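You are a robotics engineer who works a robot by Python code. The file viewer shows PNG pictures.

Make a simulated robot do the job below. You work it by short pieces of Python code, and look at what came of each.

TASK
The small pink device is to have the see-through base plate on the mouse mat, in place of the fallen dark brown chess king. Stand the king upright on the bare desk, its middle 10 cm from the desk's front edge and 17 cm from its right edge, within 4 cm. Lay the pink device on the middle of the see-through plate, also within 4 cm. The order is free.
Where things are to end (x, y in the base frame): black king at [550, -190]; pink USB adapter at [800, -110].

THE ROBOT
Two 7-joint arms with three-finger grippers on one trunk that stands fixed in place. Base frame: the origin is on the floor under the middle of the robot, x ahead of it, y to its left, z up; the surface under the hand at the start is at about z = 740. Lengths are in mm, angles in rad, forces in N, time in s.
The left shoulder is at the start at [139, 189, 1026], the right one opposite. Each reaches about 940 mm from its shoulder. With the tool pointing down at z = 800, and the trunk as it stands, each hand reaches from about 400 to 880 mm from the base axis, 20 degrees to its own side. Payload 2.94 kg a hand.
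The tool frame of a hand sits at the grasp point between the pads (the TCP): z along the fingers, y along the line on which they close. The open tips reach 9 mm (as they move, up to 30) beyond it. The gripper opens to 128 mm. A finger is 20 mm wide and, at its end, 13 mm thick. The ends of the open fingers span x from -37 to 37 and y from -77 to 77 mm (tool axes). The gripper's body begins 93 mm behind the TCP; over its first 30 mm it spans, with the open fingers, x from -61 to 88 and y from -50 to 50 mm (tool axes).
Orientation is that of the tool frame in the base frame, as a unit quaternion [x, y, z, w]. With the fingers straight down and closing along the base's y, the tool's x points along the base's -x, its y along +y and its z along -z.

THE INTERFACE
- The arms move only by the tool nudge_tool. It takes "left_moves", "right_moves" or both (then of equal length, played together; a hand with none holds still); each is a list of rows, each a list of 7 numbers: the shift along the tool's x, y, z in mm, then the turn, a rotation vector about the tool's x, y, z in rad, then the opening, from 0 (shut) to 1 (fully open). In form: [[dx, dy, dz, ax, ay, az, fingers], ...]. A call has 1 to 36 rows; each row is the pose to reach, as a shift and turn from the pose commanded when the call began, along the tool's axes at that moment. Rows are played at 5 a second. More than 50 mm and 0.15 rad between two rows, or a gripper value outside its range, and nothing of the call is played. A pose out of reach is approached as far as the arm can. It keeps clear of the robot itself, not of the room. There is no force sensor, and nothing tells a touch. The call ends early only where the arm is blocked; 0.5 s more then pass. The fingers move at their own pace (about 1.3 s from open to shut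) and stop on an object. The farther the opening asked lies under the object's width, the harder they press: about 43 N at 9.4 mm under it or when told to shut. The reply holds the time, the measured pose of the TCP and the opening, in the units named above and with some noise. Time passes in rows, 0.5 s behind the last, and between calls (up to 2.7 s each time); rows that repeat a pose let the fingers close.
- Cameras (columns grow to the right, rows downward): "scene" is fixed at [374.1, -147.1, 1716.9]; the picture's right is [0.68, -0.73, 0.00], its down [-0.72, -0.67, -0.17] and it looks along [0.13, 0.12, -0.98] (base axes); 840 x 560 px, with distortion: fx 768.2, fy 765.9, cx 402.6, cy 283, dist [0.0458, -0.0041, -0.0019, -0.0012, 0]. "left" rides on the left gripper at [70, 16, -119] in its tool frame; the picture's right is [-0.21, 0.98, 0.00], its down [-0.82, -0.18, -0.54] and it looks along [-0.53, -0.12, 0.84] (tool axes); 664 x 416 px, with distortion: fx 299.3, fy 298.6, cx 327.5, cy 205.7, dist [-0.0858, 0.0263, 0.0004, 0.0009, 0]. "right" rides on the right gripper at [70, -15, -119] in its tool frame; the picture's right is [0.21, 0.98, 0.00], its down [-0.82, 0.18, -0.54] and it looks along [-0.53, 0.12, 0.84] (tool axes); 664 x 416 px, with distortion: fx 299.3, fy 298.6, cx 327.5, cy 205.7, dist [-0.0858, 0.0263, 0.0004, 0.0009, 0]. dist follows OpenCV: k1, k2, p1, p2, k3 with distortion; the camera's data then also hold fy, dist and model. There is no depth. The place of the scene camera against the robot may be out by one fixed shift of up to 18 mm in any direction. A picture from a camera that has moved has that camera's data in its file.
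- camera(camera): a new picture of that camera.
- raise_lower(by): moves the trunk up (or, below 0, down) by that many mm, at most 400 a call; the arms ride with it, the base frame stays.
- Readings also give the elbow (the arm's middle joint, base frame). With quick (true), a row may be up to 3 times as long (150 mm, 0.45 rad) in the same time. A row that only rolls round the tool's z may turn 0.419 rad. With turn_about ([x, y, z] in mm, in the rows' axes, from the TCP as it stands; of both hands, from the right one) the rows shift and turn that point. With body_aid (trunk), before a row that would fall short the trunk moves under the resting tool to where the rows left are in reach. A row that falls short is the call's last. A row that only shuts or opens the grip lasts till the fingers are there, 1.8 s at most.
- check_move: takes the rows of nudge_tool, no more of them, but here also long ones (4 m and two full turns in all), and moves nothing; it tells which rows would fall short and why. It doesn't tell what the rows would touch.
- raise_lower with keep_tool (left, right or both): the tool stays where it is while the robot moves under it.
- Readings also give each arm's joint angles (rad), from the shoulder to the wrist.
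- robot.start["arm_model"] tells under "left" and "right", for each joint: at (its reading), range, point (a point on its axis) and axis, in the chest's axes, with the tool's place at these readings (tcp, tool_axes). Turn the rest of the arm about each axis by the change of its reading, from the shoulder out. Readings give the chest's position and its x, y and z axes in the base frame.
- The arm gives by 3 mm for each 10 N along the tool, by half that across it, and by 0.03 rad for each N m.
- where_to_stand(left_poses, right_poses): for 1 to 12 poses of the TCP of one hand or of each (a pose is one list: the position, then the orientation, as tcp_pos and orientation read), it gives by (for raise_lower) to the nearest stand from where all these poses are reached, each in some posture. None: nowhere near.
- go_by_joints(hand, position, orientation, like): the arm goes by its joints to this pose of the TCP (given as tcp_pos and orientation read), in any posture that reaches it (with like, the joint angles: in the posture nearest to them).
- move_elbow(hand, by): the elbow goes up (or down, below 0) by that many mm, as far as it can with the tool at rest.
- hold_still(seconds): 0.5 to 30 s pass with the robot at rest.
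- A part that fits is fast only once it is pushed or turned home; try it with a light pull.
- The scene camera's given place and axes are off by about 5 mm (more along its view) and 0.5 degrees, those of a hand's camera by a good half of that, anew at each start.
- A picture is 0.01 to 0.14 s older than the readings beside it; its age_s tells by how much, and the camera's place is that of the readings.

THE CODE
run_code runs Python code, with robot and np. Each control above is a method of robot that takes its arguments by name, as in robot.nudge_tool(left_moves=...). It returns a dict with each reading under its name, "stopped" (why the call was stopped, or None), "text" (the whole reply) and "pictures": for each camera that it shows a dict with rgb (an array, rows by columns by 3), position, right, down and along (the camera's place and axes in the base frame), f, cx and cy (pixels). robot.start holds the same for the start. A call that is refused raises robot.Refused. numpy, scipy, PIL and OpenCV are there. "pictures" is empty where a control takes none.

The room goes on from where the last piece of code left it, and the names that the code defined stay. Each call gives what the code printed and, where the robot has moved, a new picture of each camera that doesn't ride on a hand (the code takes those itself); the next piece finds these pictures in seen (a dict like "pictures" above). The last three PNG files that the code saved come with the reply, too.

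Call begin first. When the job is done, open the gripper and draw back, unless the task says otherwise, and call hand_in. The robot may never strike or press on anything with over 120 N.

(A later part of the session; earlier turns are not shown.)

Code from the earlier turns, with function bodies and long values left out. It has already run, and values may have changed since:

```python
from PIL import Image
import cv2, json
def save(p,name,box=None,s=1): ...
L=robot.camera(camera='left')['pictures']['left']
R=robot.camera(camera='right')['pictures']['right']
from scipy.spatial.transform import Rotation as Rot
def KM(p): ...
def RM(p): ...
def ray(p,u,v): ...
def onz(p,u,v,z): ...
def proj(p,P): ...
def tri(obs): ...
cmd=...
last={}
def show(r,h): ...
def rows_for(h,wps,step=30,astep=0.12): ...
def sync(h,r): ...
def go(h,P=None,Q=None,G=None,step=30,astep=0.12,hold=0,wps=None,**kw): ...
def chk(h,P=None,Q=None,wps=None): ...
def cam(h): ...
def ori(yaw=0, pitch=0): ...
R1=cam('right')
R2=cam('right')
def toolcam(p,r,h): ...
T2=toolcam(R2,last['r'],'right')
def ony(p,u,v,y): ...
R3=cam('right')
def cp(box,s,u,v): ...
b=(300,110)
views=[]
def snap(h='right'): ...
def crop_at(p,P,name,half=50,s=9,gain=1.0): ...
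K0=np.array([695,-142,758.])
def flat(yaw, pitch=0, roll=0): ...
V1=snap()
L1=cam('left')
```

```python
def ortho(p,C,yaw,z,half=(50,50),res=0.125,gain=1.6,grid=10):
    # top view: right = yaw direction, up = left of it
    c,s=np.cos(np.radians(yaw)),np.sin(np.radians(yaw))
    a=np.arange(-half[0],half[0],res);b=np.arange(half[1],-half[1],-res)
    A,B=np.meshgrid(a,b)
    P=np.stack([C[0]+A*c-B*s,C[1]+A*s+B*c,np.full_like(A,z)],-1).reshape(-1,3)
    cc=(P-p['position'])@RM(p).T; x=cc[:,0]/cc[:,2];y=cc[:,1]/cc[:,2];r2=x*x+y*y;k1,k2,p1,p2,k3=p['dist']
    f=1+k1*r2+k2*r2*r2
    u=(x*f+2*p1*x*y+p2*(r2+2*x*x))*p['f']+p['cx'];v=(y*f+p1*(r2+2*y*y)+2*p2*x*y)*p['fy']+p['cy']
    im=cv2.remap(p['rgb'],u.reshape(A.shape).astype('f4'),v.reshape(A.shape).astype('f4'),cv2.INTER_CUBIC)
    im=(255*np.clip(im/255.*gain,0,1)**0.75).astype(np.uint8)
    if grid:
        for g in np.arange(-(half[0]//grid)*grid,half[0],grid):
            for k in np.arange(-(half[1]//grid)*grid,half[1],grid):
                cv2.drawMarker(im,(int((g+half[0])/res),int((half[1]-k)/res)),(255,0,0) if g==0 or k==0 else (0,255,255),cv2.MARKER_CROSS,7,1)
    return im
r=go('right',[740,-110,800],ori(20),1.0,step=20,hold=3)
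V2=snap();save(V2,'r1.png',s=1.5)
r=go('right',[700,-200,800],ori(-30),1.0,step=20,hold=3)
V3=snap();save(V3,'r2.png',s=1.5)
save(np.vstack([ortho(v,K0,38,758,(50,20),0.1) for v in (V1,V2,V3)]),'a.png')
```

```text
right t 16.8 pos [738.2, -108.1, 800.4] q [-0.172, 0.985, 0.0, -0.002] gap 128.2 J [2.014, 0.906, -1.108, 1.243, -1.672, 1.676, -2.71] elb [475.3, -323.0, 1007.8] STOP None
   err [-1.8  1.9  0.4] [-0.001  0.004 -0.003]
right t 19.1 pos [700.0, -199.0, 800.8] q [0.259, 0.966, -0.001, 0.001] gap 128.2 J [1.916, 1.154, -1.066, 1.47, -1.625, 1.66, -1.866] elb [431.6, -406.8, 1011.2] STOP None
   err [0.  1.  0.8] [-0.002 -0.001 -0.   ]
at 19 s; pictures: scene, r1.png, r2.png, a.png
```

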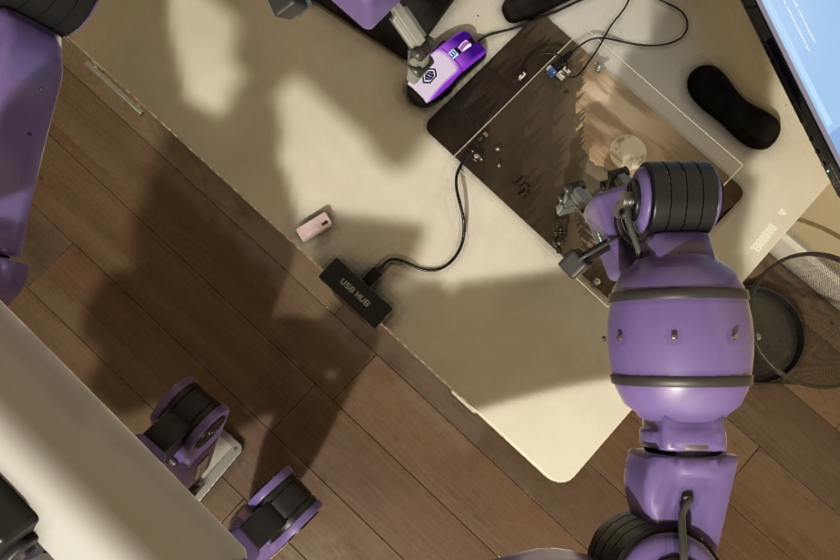

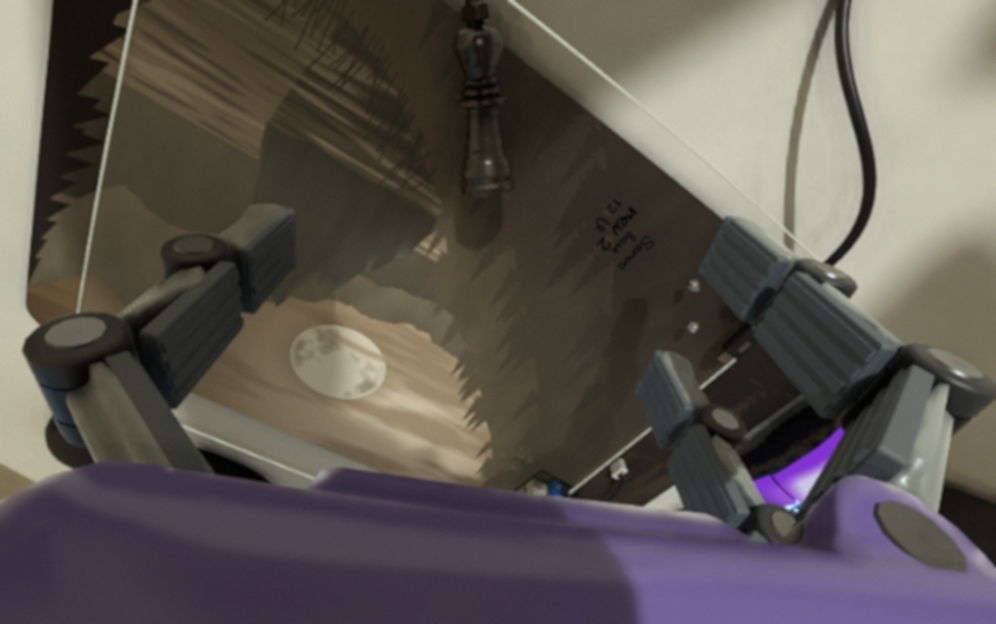

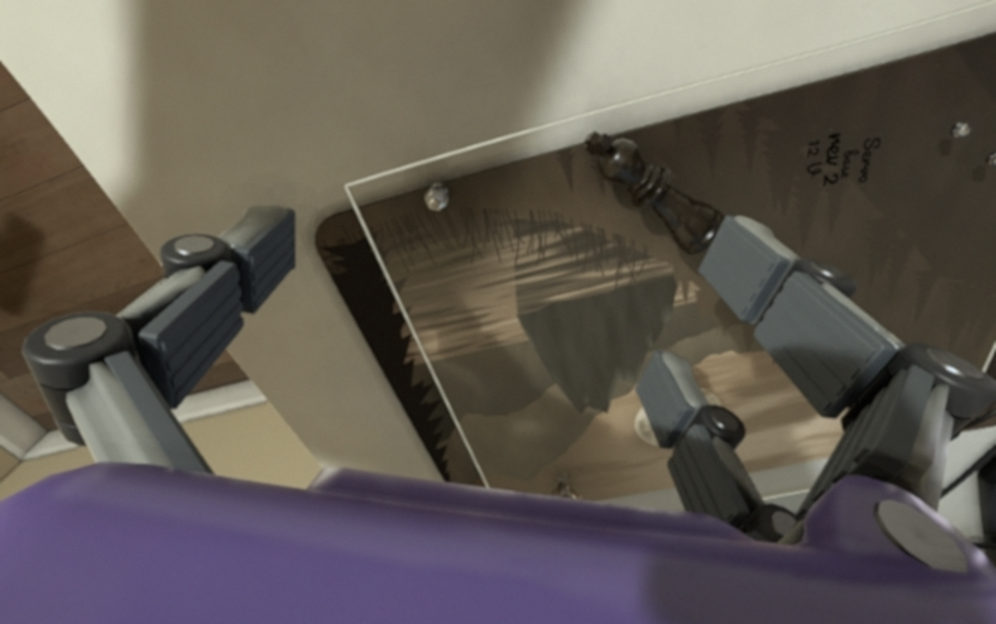

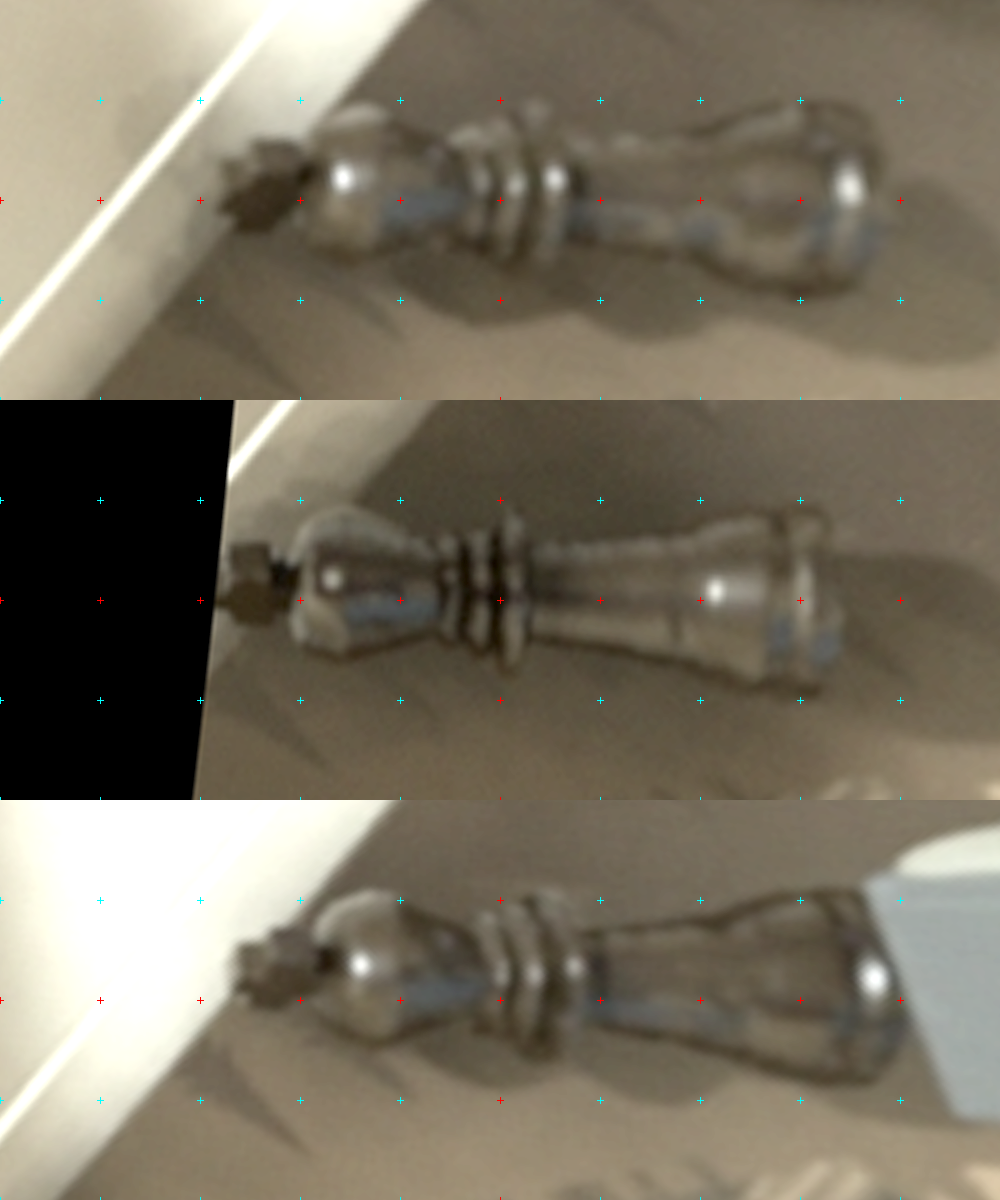

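```python
from scipy.optimize import least_squares
R1['r']={'right_tcp_pos':[660.6,-169.5,900.8],'right_orientation':[0.001,1.0,-0.001,0.0]}
for v in (R1,V1,V2,V3):
    t=toolcam(v,v['r'],'right');print(t['position'],t['right'],t['down'],t['along'],v['age_s'])
def gray(p,C,z,half,res):
    return cv2.cvtColor(ortho(p,C,0,z,half,res,1.5,0),cv2.COLOR_RGB2GRAY)
C=np.array([770,-120.]);half=(130,150);res=0.5
ims=[gray(v,C,744,half,res) for v in (V2,V1,V3,R1)]
save(np.vstack([np.hstack(ims[:2]),np.hstack(ims[2:])]),'a.png')
# text on plate
Ct=onz(V3,840/1.5,160/1.5,752);print(Ct)
save(np.vstack([np.hstack([ortho(v,Ct,0,z,(25,25),0.2) for v in (V1,V2,V3,R1)]) for z in (748,752,756)]),'b.png')
```

```text
[  70.266  -17.379 -119.266] [ 0.215  0.977 -0.001] [-0.822  0.18  -0.54 ] [-0.527  0.117  0.842] 0.032
[  69.832  -14.909 -119.178] [ 0.216  0.976 -0.   ] [-0.821  0.182 -0.542] [-0.529  0.117  0.84 ] 0.043
[  72.686  -17.164 -118.426] [0.216 0.976 0.001] [-0.821  0.182 -0.541] [-0.529  0.116  0.841] 0.032
[  70.599  -16.992 -120.049] [ 0.212  0.977 -0.001] [-0.822  0.178 -0.541] [-0.528  0.116  0.841] 0.04
[709.752 -63.271 752.   ]
at 19 s; pictures: a.png, b.png
```

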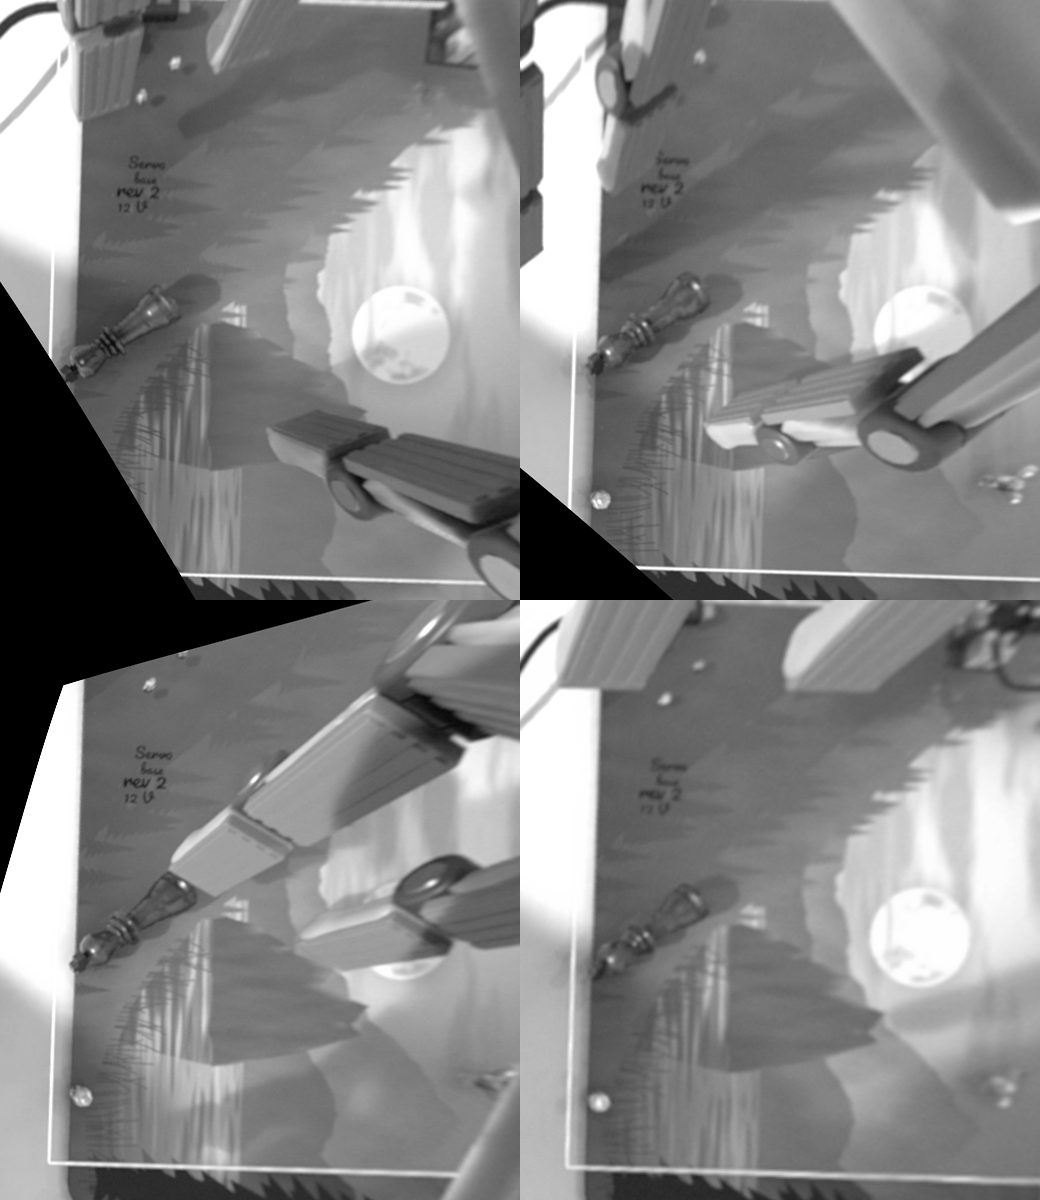

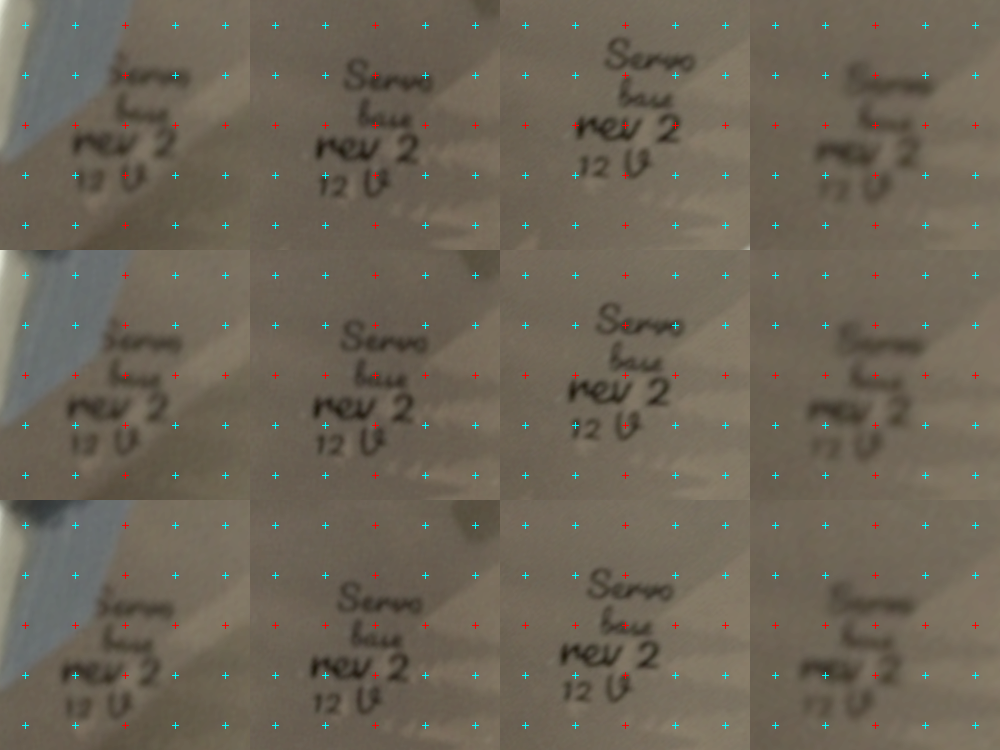

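```python
def snap(h='right'):
    r=robot.camera(camera=h); p=r['pictures'][h]; p['r']=r; views.append(p); return p
t=snap(); print(t['r']['text'])
try: print(toolcam(t,t['r'],'right')['position'])
except Exception as e: print(e)
VS=[V2,V1,V3,R1]
def hp(g): 
    g=g.astype('f4'); return cv2.GaussianBlur(g,(0,0),1.2)-cv2.GaussianBlur(g,(0,0),7)
def match(ref,v,C,z,h=10,srch=8,res=0.25):
    a=hp(gray(ref,C,z,(h+4,h+4),res))[16:-16,16:-16];bb=hp(gray(v,C,z,(h+srch,h+srch),res))
    m=cv2.matchTemplate(bb,a,cv2.TM_CCOEFF_NORMED);_,mx,_,(i,j)=cv2.minMaxLoc(m)
    d=np.array([i*res-srch,-(j*res-srch)])
    return mx,proj(v,[*(np.array(C[:2])+d),z])[0],d
feats=[]
def px(i,j): return np.array([640+i*.5,30-j*.5])
cand=[(px(140,195),752,'p'),(px(146,166),752,'p'),(px(235,315),744,'m'),(px(205,335),744,'m'),(px(325,285),744,'m'),(px(355,215),744,'m'),(px(395,180),744,'m'),(px(185,375),744,'m'),(px(140,440),744,'m'),(px(212,465),744,'m'),(px(385,360),744,'m'),(px(410,300),744,'m'),(px(220,530),744,'m'),(px(150,410),744,'m'),(px(141,96),752,'s'),(px(295,270),744,'m')]
for Cc,z,k in cand:
    obs=[(0,proj(V2,[*Cc,z])[0])];s=''
    for i in (1,2,3):
        mx,uv,d=match(V2,VS[i],Cc,z)
        s+=f' {mx:.2f} {d}'
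        if mx>0.65: obs.append((i,uv))
    print(k,Cc,s)
    if len(obs)>1: feats.append((Cc,z,k,obs))
```

```text
taken
'right_orientation'
p [710.  -67.5]  0.93 [ 0.75 -0.  ] 0.95 [1.   3.25] 0.88 [-0.75 -0.5 ]
p [713. -53.]  0.83 [ 1. -0.] 0.96 [1.25 3.5 ] 0.87 [-0.75 -0.5 ]
m [ 757.5 -127.5]  0.98 [ 1. -0.] 0.96 [1.  2.5] 0.92 [-0.75 -1.  ]
m [ 742.5 -137.5]  0.96 [ 1. -0.] 0.96 [0.75 2.5 ] 0.86 [-0.75 -1.  ]
m [ 802.5 -112.5]  0.98 [ 1. -0.] 0.94 [1.   2.75] 0.91 [-0.75 -1.  ]
m [817.5 -77.5]  0.98 [ 1. -0.] 0.33 [ 1.25 -2.25] 0.94 [-0.5  -0.75]
m [837.5 -60. ]  0.96 [ 1.25 -0.  ] 0.13 [-5.25  5.75] 0.92 [-0.25 -0.5 ]
m [ 732.5 -157.5]  0.98 [ 1. -0.] 0.99 [0.75 2.5 ] 0.95 [-1.   -1.25]
m [ 710. -190.]  0.98 [ 0.75 -0.  ] 0.98 [0.5 2.5] 0.88 [-1.25 -1.  ]
m [ 746.  -202.5]  0.58 [ 1.   -0.25] 0.96 [0.5 2.5] 0.87 [-1.   -1.25]
m [ 832.5 -150. ]  0.35 [ 4. -3.] 0.37 [1.25 1.75] 0.88 [-0.75 -1.25]
m [ 845. -120.]  0.95 [ 1.25 -0.  ] 0.29 [-0.75 -5.5 ] 0.93 [-0.75 -1.  ]
m [ 750. -235.]  0.99 [ 1. -0.] 0.96 [0.25 2.25] 0.94 [-1.   -0.75]
m [ 715. -175.]  0.97 [ 0.75 -0.  ] 0.98 [0.5 2.5] 0.93 [-1. -1.]
s [710.5 -18. ]  0.34 [-1.    3.25] 0.48 [2.   4.75] 0.80 [ 0.   -0.25]
m [ 787.5 -105. ]  0.96 [ 1. -0.] 0.49 [1.5 3. ] 0.91 [-1. -1.]
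at 19 s; pictures: none, as the robot has not moved
```

```python
def corr(p,x):
    q=dict(p);Rm=RM(p)
    q['position']=p['position']+Rm.T@x[:3]
    Rn=Rot.from_rotvec(x[3:6]).as_matrix()@Rm
    q['right'],q['down'],q['along']=Rn
    return q
fing=[((727,217),(36.2,64)),((699,268),(17.8,64)),((296,210),(9.2,-64)),((295,265),(-9.2,-64)),((656,352),(-17.8,64)),((636,388),(-36.2,64))]
TC=toolcam(R1,R1['r'],'right')
def resid(x):
    out=[];Vc=[corr(v,x) for v in VS]
    for i,v in enumerate(Vc): v['position']=v['position']+x[9+3*i:12+3*i]
    for Cc,z,k,obs in feats:
        if k=='s': continue
        zz=x[6] if k=='m' else x[7]
        P=np.array([onz(Vc[i],*uv,zz)[:2] for i,uv in obs]);out+=list(((P-P.mean(0))/0.2).ravel())
    t=corr(TC,x)
    for (u,v),xy in fing: out+=list((onz(t,*cp((0,0),1.5,u,v),x[8])[:2]-xy)/0.7)
    out+=list(x[:3]/2)+list(x[3:6]/0.004)+[(x[8]-9)/0.7]+list(x[9:]/0.3)
    return np.array(out)
x0=np.r_[np.zeros(6),744,752,9,np.zeros(12)]
s=least_squares(resid,x0,x_scale=np.r_[1,1,1,.003,.003,.003,np.ones(15)]);print(s.x,np.sqrt(np.mean(s.fun**2)))
print(np.sqrt(np.diag(np.linalg.inv(s.jac.T@s.jac)))[:9])
XR=s.x[:6]
print(corr(TC,XR)['position'])
save(np.vstack([ortho(corr(v,XR),K0,38,s.x[7]+8.5,(50,20),0.1) for v in (V1,V2,V3)]),'a.png')
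```

```text
[ -0.392   0.831   1.139   0.007  -0.005   0.005 743.577 751.936   8.924
   0.146   0.185   0.681   0.07   -0.831   0.018  -0.371  -0.434  -0.511
   0.155   1.08   -0.188] 0.682265743837103
[0.362 0.481 0.711 0.002 0.002 0.002 1.028 1.049 0.663]
[  68.898  -17.479 -118.755]
at 19 s; pictures: a.png
```

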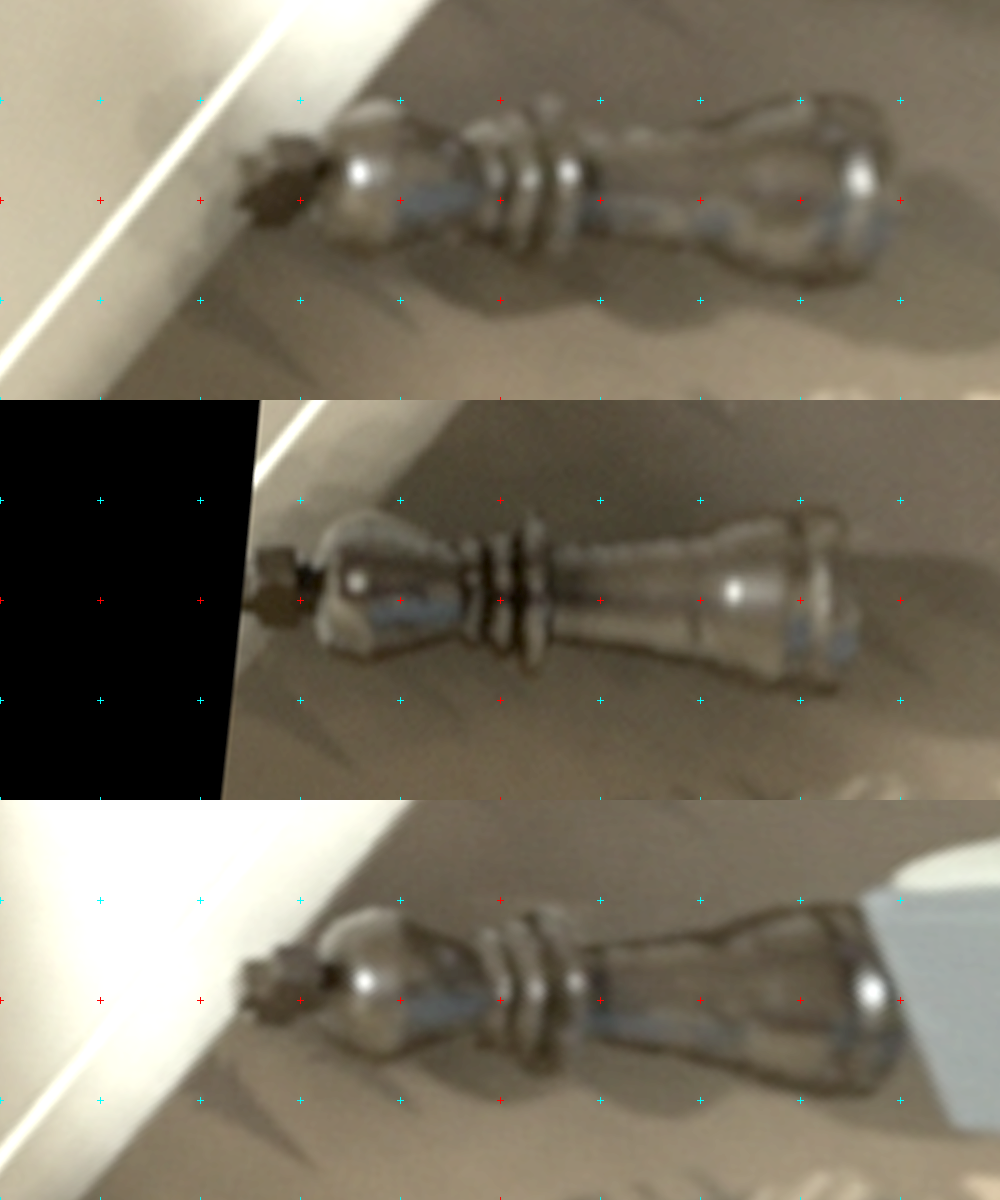

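```python
TCc=corr(TC,XR)
def pair(n,f):
    a=dict(TCc);bq=dict(TCc);bq['position']=TCc['position']+[54,0,0]
    X,e=tri([(a,*n),(bq,*f)]);return X.round(1),e
b=(240,80)
print('k1',pair(cp(b,4,690,205),cp(b,4,530,615)))
print('k2',pair(cp(b,4,815,365),cp(b,4,590,850)))
print('tipA',pair(cp(b,4,533,107),cp(b,4,422,470)))
print('tipB',pair(cp(b,4,487,245),cp(b,4,392,565)))
print('k2 shut',pair(cp(b,4,610,345),cp(b,4,420,862)))
z=(0,0)
print('tip 90',pair(cp(z,1.5,656,187),cp(z,1.5,598,322)),pair(cp(z,1.5,634,237),cp(z,1.5,583,353)))
print('tip 128',pair(cp(z,1.5,727,217),cp(z,1.5,656,352)),pair(cp(z,1.5,699,268),cp(z,1.5,636,388)))
# look at the desk's front edge where the hand is to lie
r=go('right',[520,-190,860],ori(0),1.0,step=25,hold=2)
V4=snap();save(V4,'r1.png',s=1.5)
```

```text
k1 (array([37.6, 24.9, -2.1]), [array([-0.1, -0.1]), array([0.1, 0. ])])
k2 (array([ 38.1,  25.6, -39.5]), [array([1.5, 0.6]), array([-1.1, -0.6])])
tipA (array([36.3, 13.2, 30.3]), [array([-0.2, -0.1]), array([0.1, 0. ])])
tipB (array([16.7, 13.4, 33.1]), [array([0.2, 0. ]), array([-0.2, -0.1])])
k2 shut (array([ 38.2,   8.2, -44.3]), [array([1. , 0.3]), array([-0.7, -0.3])])
tip 90 (array([37.3, 43.9, 20.6]), [array([-0.2, -0.1]), array([0.1, 0. ])]) (array([17.1, 46.2, 26.9]), [array([-0.4, -0.2]), array([0.3, 0.1])])
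tip 128 (array([36.4, 64.4,  9.1]), [array([0.1, 0. ]), array([-0.1, -0.1])]) (array([18. , 64.1,  9.1]), [array([0.3, 0.1]), array([-0.3, -0.2])])
right t 21.3 pos [520.9, -189.7, 860.8] q [0.002, 1.0, 0.0, 0.0] gap 128.2 J [1.894, 1.475, -0.951, 2.145, -1.4, 1.689, -1.984] elb [355.9, -479.1, 1056.0] STOP None
   err [0.9 0.3 0.8] [ 0.     0.    -0.004]
at 21 s; pictures: scene, r1.png
```

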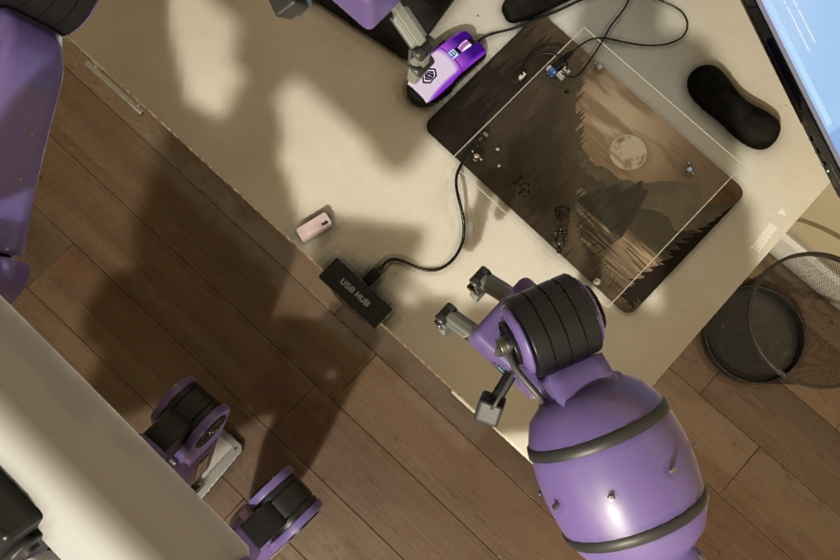

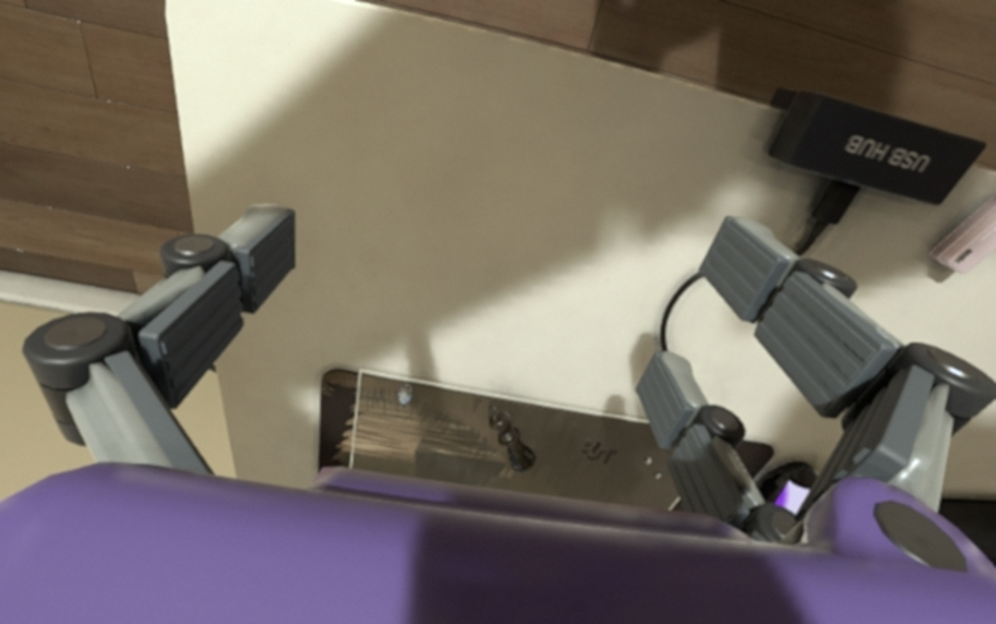

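```python
c4=corr(V4,XR)
for u,v in [(400,7),(600,55),(760,98),(170,30),(190,190),(228,440)]: print(onz(c4,u/1.5,v/1.5,740))
def quiet(h,P=None,Q=None,G=None,hold=1,**kw):
    rows,end=rows_for(h,[(P,Q,G)],kw.pop('step',20),kw.pop('astep',0.1)); rows+=[rows[-1]]*hold
    r=robot.nudge_tool(**{h+'_moves':rows}); cmd[h]=end; last['r']=r
    if r['stopped']: print('STOP',r['stopped'])
    return r
def probe(h,zs,lim=1.6):
    P=cmd[h][0].copy();e0=None;es=[]
    for z in zs:
        P[2]=z;r=quiet(h,P.copy());p=np.array(r[h+'_tcp_pos']);e=p[2]-z;print(z,p,round(e,1),r[h+'_orientation'],r[h+'_finger_gap'])
        if r['stopped'] or (es and e-np.median(es[:3])>lim):break
        es.append(e)
go('right',[545,-190,790],ori(0),16/128,step=15,hold=4)
probe('right',[778,776,774,773,772,771,770,769,768,767,766])
go('right',[545,-190,820],step=15)
```

```text
[ 452.809 -248.831  740.   ]
[ 452.053 -153.793  740.   ]
[450.879 -68.571 740.   ]
[ 482.636 -355.265  740.   ]
[ 562.349 -355.259  740.   ]
[ 776.012 -355.957  740.   ]
right t 23.2 pos [547.4, -191.7, 786.6] q [0.0, 1.0, -0.002, 0.001] gap 16.3 J [1.77, 1.412, -1.011, 2.08, -1.562, 1.588, -2.042] elb [365.4, -476.3, 1020.3] STOP None
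   err [ 2.4 -1.7 -3.4] [-0.004 -0.002  0.   ]
778 [ 545.4 -190.4  775.5] -2.5 [0.0, 1.0, -0.003, 0.0] 16.3
776 [ 544.8 -190.   775.5] -0.5 [0.0, 1.0, -0.002, 0.0] 16.3
right t 26.0 pos [545.9, -192.6, 821.3] q [0.0, 1.0, -0.003, 0.001] gap 16.3 J [1.799, 1.419, -0.972, 2.075, -1.511, 1.641, -2.044] elb [365.7, -476.2, 1035.6] STOP None
   err [ 0.9 -2.6  1.3] [-0.006 -0.002  0.   ]
at 26 s; pictures: scene
```

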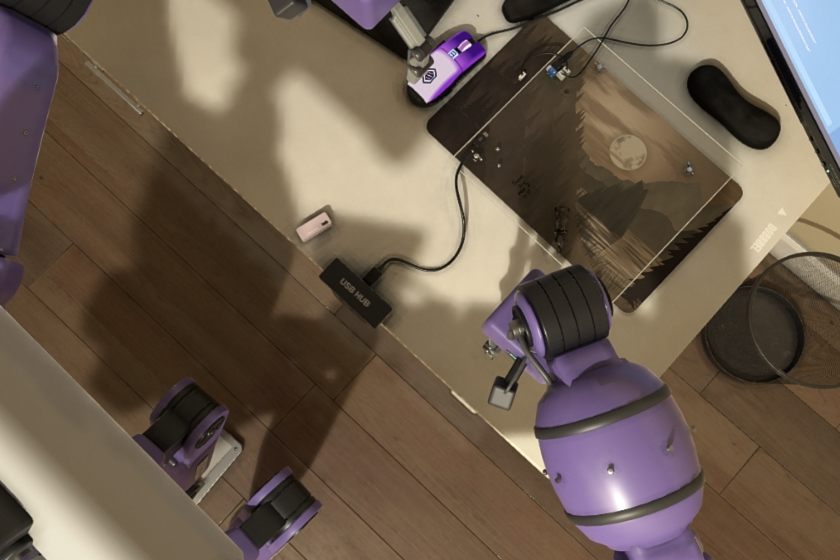

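```python
def probe(h,zs,lim=2.0,hold=3):
    P=cmd[h][0].copy()
    for z in zs:
        P[2]=z;r=quiet(h,P.copy(),hold=hold);p=np.array(r[h+'_tcp_pos']);e=p[2]-z;print(z,r['t'],p,round(e,1),r[h+'_orientation'],r[h+'_finger_gap'])
        if r['stopped'] or e>lim:break
go('right',[545,-190,785],step=7,hold=6)
probe('right',[781,778,776,774,773,772,771,770,769,768,767,766])
r=robot.hold_still(seconds=1.5);show(r,'right')
go('right',[545,-190,820],step=15,hold=4)
```

```text
right t 28.8 pos [547.3, -190.3, 784.0] q [0.0, 1.0, -0.002, 0.001] gap 16.3 J [1.737, 1.395, -0.998, 2.073, -1.585, 1.587, -2.042] elb [364.2, -473.3, 1018.4] STOP None
   err [ 2.3 -0.3 -1. ] [-0.004 -0.002  0.   ]
781 29.7 [ 546.8 -190.4  780.8] -0.2 [0.0, 1.0, -0.002, 0.001] 16.3
778 30.6 [ 545.6 -189.8  777.9] -0.1 [0.0, 1.0, -0.002, 0.001] 16.3
776 31.5 [ 546.7 -190.   775.4] -0.6 [0.0, 1.0, -0.002, 0.001] 16.3
774 32.4 [ 545.6 -190.1  774.1] 0.1 [0.0, 1.0, -0.002, 0.001] 16.3
773 33.3 [ 545.6 -190.5  772.5] -0.5 [0.0, 1.0, -0.002, 0.001] 16.3
772 34.2 [ 546.5 -191.6  770.5] -1.5 [0.0, 1.0, -0.002, 0.001] 16.3
771 35.1 [ 546.5 -191.7  770.6] -0.4 [0.0, 1.0, -0.002, 0.001] 16.3
770 36.0 [ 545.5 -189.8  770.1] 0.1 [0.0, 1.0, -0.002, 0.001] 16.3
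769 36.9 [ 545.7 -189.5  768.4] -0.6 [0.0, 1.0, -0.002, 0.001] 16.3
768 37.8 [ 545.8 -189.6  768.3] 0.3 [-0.001, 1.0, -0.001, 0.0] 16.3
767 38.7 [ 545.8 -189.5  768.3] 1.3 [0.0, 1.0, -0.001, 0.0] 15.6
766 39.6 [ 545.7 -189.5  768.3] 2.3 [-0.001, 1.0, 0.0, 0.001] 15.6
right t 41.1 pos [545.7, -189.5, 768.3] q [-0.001, 1.0, 0.0, 0.001] gap 15.6 J [1.707, 1.388, -1.009, 2.075, -1.613, 1.559, -2.044] elb [363.1, -474.8, 1011.9] STOP None
right t 42.8 pos [545.1, -191.5, 819.6] q [-0.001, 1.0, -0.001, 0.001] gap 16.2 J [1.777, 1.408, -0.953, 2.073, -1.522, 1.644, -2.044] elb [365.1, -476.3, 1030.4] STOP None
   err [ 0.1 -1.5 -0.4] [-0.002 -0.002  0.002]
at 43 s; pictures: scene
```

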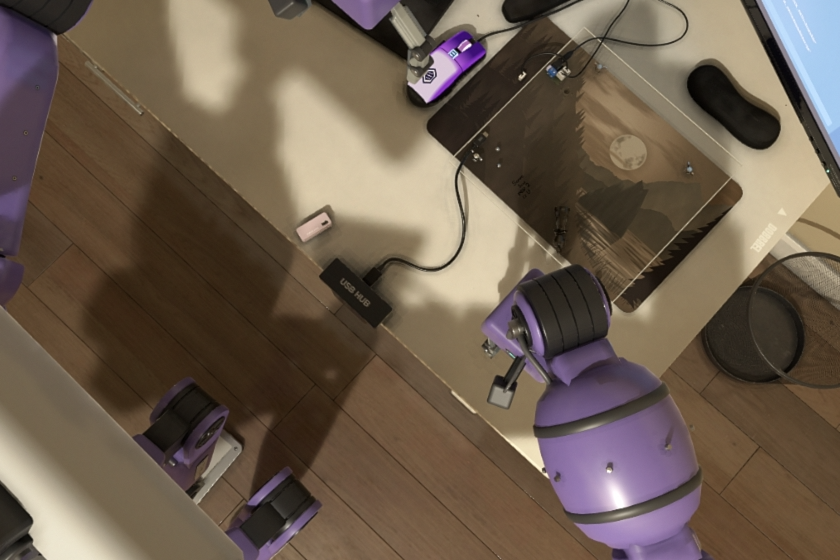

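```python
go('right',[735,-175,820],ori(30),step=20,hold=2)
go('right',[735,-175,792],step=7,hold=5)
probe('right',[788,786,784,783,782,781,780,779,778,777,776],lim=1.5)
go('right',[735,-175,815],step=10,hold=2)
```

```text
right t 45.3 pos [735.7, -175.5, 819.5] q [-0.258, 0.966, 0.001, -0.001] gap 16.2 J [1.983, 1.03, -1.056, 1.279, -1.655, 1.709, -2.974] elb [458.0, -364.6, 1017.2] STOP None
   err [ 0.7 -0.5 -0.5] [ 0.001  0.002 -0.002]
right t 47.2 pos [735.3, -176.8, 792.6] q [-0.257, 0.966, 0.0, 0.0] gap 16.2 J [1.943, 1.025, -1.066, 1.285, -1.672, 1.663, -2.972] elb [456.6, -367.2, 1002.5] STOP None
   err [ 0.3 -1.8  0.6] [ 0.     0.    -0.004]
788 48.1 [ 735.  -175.4  787. ] -1.0 [-0.257, 0.966, 0.0, 0.0] 16.2
786 49.0 [ 736.  -176.   786.2] 0.2 [-0.257, 0.966, 0.0, 0.0] 16.2
784 49.9 [ 736.5 -177.   783.8] -0.2 [-0.257, 0.966, 0.0, 0.0] 16.2
783 50.8 [ 735.  -175.5  783.5] 0.5 [-0.257, 0.966, 0.0, 0.0] 16.2
782 51.7 [ 736.4 -174.1  783.5] 1.5 [-0.257, 0.966, 0.0, 0.0] 16.2
781 52.6 [ 735.9 -175.5  780.7] -0.3 [-0.257, 0.966, 0.0, 0.0] 16.2
780 53.5 [ 735.7 -175.9  781. ] 1.0 [-0.257, 0.966, 0.0, 0.0] 16.2
779 54.4 [ 734.  -175.4  780.5] 1.5 [-0.257, 0.966, 0.0, 0.0] 16.2
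778 55.3 [ 734.  -175.4  780.5] 2.5 [-0.257, 0.966, 0.0, 0.0] 15.3
right t 56.7 pos [734.5, -173.0, 815.2] q [-0.257, 0.966, 0.0, 0.0] gap 16.2 J [1.977, 1.03, -1.056, 1.285, -1.658, 1.703, -2.969] elb [462.6, -363.5, 1012.7] STOP None
   err [-0.5  2.   0.2] [ 0.     0.    -0.004]
at 57 s; pictures: scene
```

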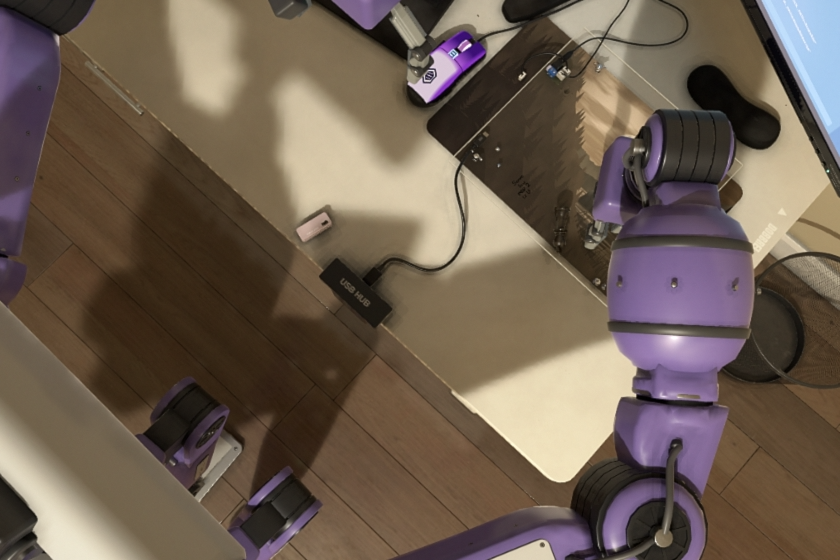

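```python
u38=np.array([np.cos(np.radians(38)),np.sin(np.radians(38)),0]);v38=np.array([-u38[1],u38[0],0])
Kbase=K0+34.2*u38+0.5*v38;Kbase[2]=761.2
QP=ori(37,2.3)
PP=Kbase-QP.apply([-35.5,0,0]);PP=PP-QP.apply([0,0,1])*22.5
print(PP)
PP[2]=783.0
chk('right',wps=[(PP+[0,0,30],QP,None),(PP,QP,None)])
go('right',PP+[0,0,30],QP,40/128,step=15,astep=0.06,hold=4)
go('right',PP+[0,0,8],step=6,hold=5)
def overlay(p,name,box=(260,80,420,260),s=6,pts=None,gain=1.5):
    im=(255*np.clip(p['rgb']/255.*gain,0,1)**0.75).astype(np.uint8)
    im=np.array(Image.fromarray(im).crop(box).resize(((box[2]-box[0])*s,(box[3]-box[1])*s),Image.BICUBIC))
    if pts is not None:
        for u,v in pts: cv2.circle(im,(int((u-box[0]+.5)*s),int((v-box[1]+.5)*s)),2,(255,0,0),-1)
    save(im,name)
def toolortho(p,z,half=(45,25),res=0.1):
    t=dict(TCc);t['rgb']=p['rgb'];return ortho(t,(0,0),0,z,half,res)[::-1]
V5=snap();overlay(V5,'a.png')
save(ortho(corr(V5,XR),K0,38,760.5,(50,25),0.1),'b.png')
```

```text
[ 692.592 -142.441  782.257]
every row is in reach
right t 58.4 pos [692.6, -143.5, 815.4] q [-0.316, 0.948, 0.005, 0.02] gap 39.8 J [1.932, 1.086, -1.031, 1.529, -1.648, 1.67, -2.913] elb [447.0, -383.7, 1007.9] STOP None
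   err [ 0.008 -1.059  2.4  ] [-0.002 -0.003 -0.002]
right t 60.3 pos [692.3, -143.8, 790.3] q [-0.316, 0.948, 0.005, 0.02] gap 39.8 J [1.89, 1.075, -1.051, 1.531, -1.674, 1.623, -2.915] elb [443.5, -383.3, 1001.0] STOP None
   err [-0.292 -1.359 -0.7  ] [-0.002 -0.003 -0.002]
at 60 s; pictures: scene, a.png, b.png
```

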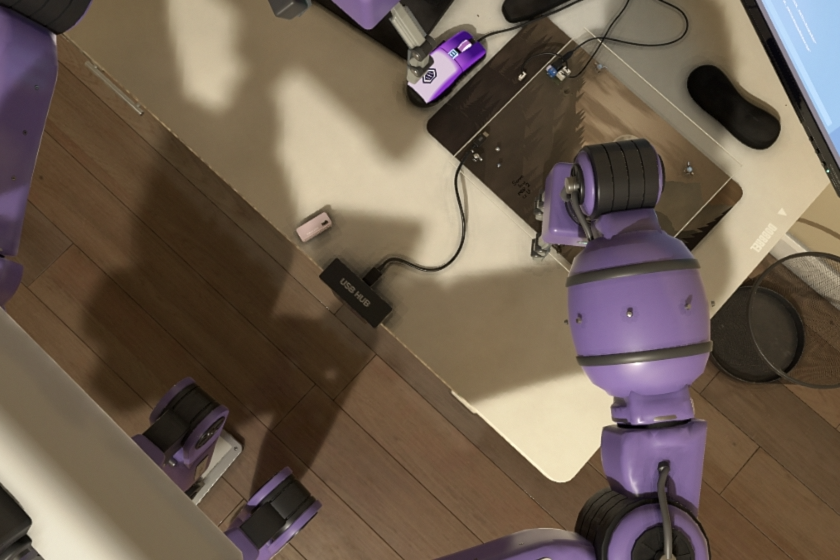

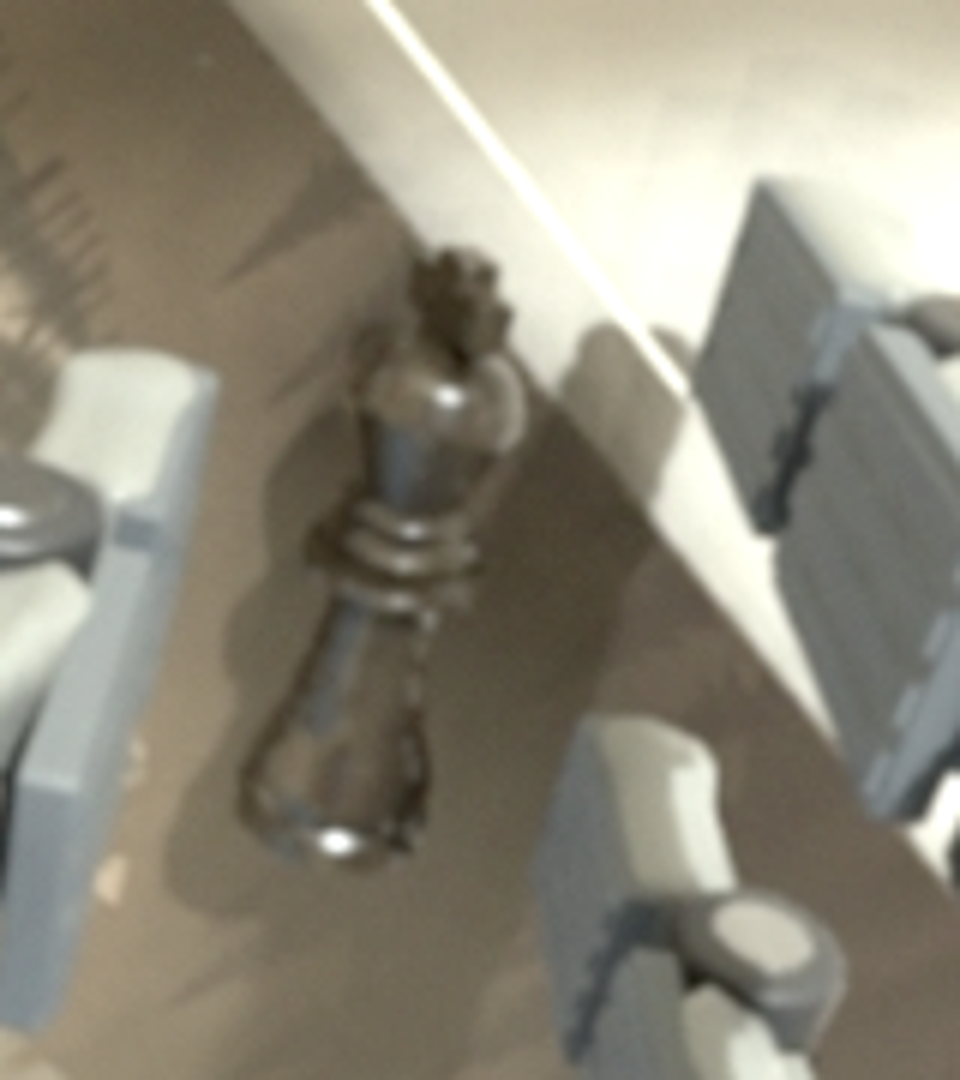

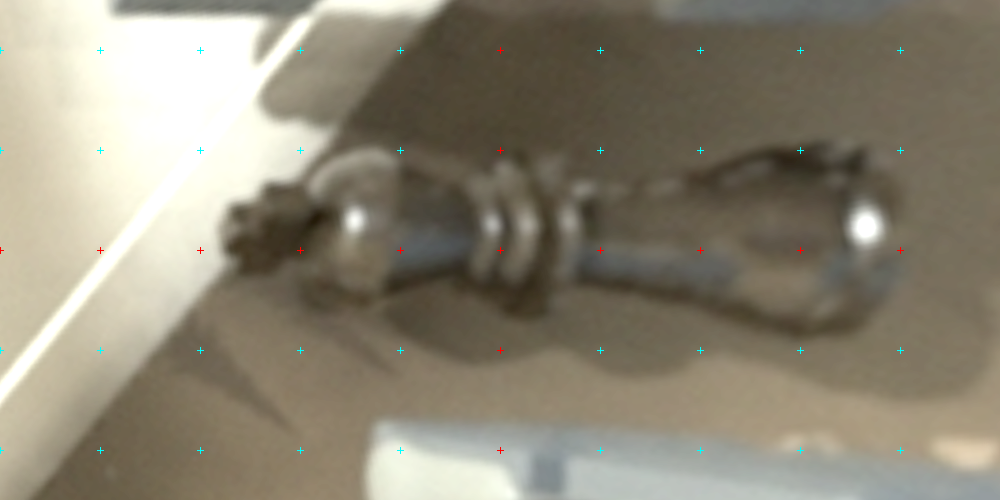

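```python
PP2=K0-3.0*u38+1.3*v38;PP2[2]=783.0
def settle(h,tol=0.8,n=8):
    for i in range(n):
        r=quiet(h,hold=1);e=np.array(r[h+'_tcp_pos'])-cmd[h][0]
        if np.abs(e).max()<tol:break
    print('settled',i,r[h+'_tcp_pos'],e);return r
go('right',PP2+[0,0,2],G=34/128,step=2,hold=3)
go('right',PP2,step=1,hold=3)
settle('right')
V6=snap();overlay(V6,'a.png')
save(ortho(corr(V6,XR),K0,38,760.5,(50,25),0.1),'b.png')
```

```text
right t 61.8 pos [693.4, -141.3, 785.5] q [-0.316, 0.948, 0.005, 0.02] gap 34.1 J [1.883, 1.072, -1.054, 1.529, -1.679, 1.614, -2.915] elb [444.0, -385.3, 999.2] STOP None
   err [1.564 1.523 0.5  ] [-0.002 -0.003 -0.002]
right t 62.9 pos [691.2, -142.6, 782.6] q [-0.316, 0.948, 0.005, 0.02] gap 34.1 J [1.88, 1.072, -1.054, 1.527, -1.681, 1.611, -2.916] elb [444.0, -387.0, 998.5] STOP None
   err [-0.636  0.223 -0.4  ] [-0.002 -0.003 -0.002]
settled 0 [691.2, -142.6, 782.7] [-0.636  0.223 -0.3  ]
at 63 s; pictures: scene, a.png, b.png
```

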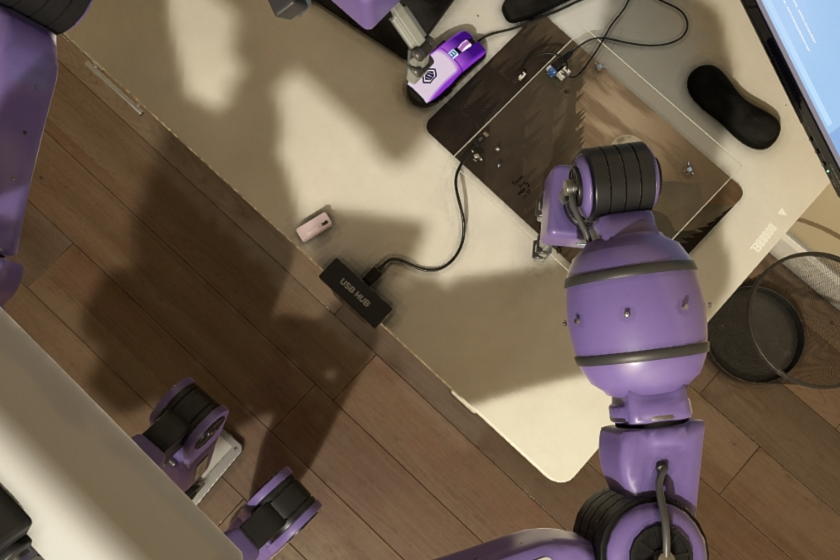

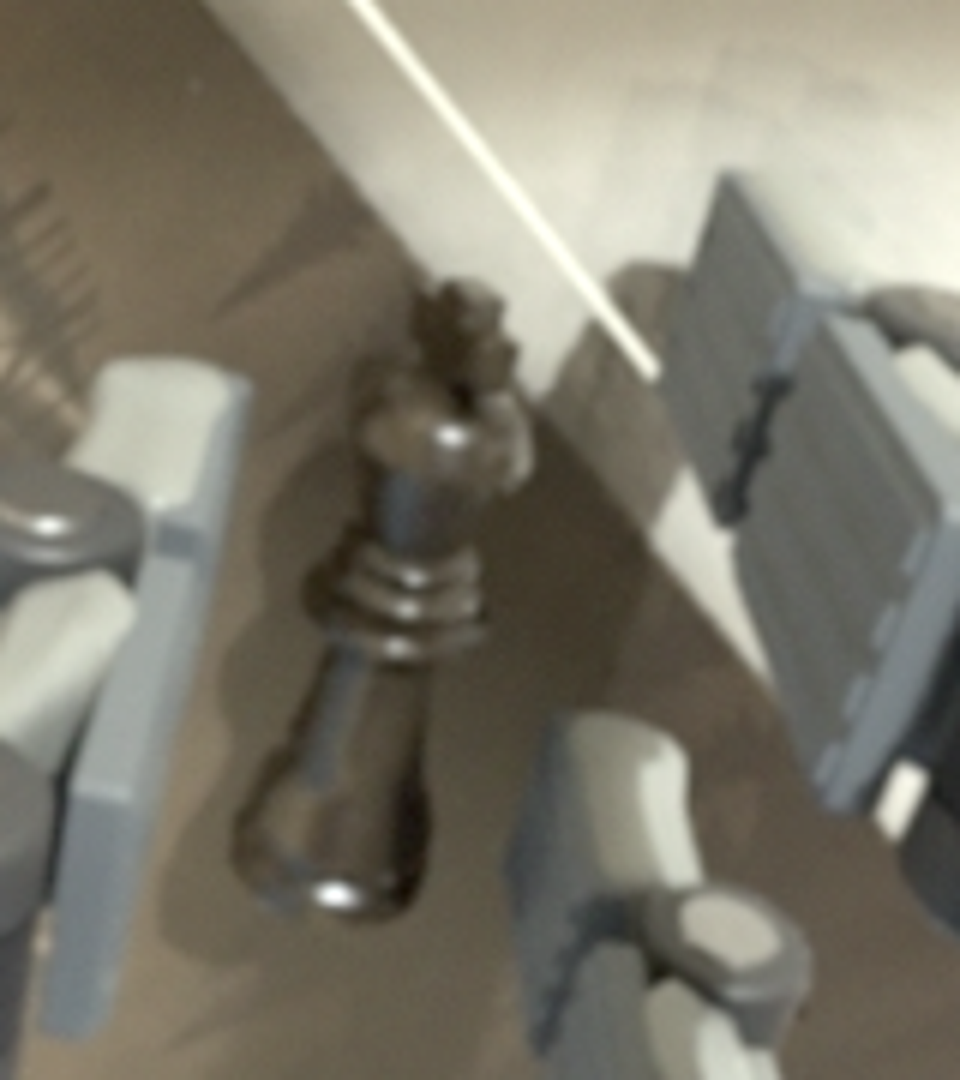

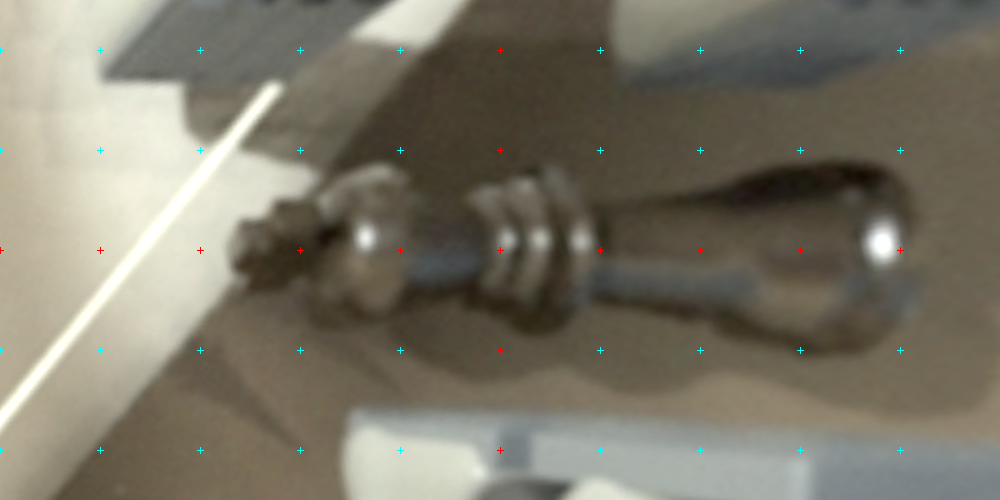

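```python
def grip(h,gaps,hold=3):
    rows=[[0,0,0,0,0,0,g/128] for g in gaps];rows+=[rows[-1]]*hold
    r=robot.nudge_tool(**{h+'_moves':rows});cmd[h][2]=gaps[-1]/128;last['r']=r;show(r,h);return r
grip('right',[29,24,20,16,12.5,9])
V7=snap();overlay(V7,'a.png')
save(toolortho(V7,22),'b.png')
```

```text
right t 66.4 pos [691.1, -142.7, 782.6] q [-0.316, 0.948, 0.005, 0.02] gap 15.0 J [1.88, 1.072, -1.054, 1.527, -1.681, 1.611, -2.916] elb [443.7, -388.3, 994.2] STOP None
at 66 s; pictures: scene, a.png, b.png
```

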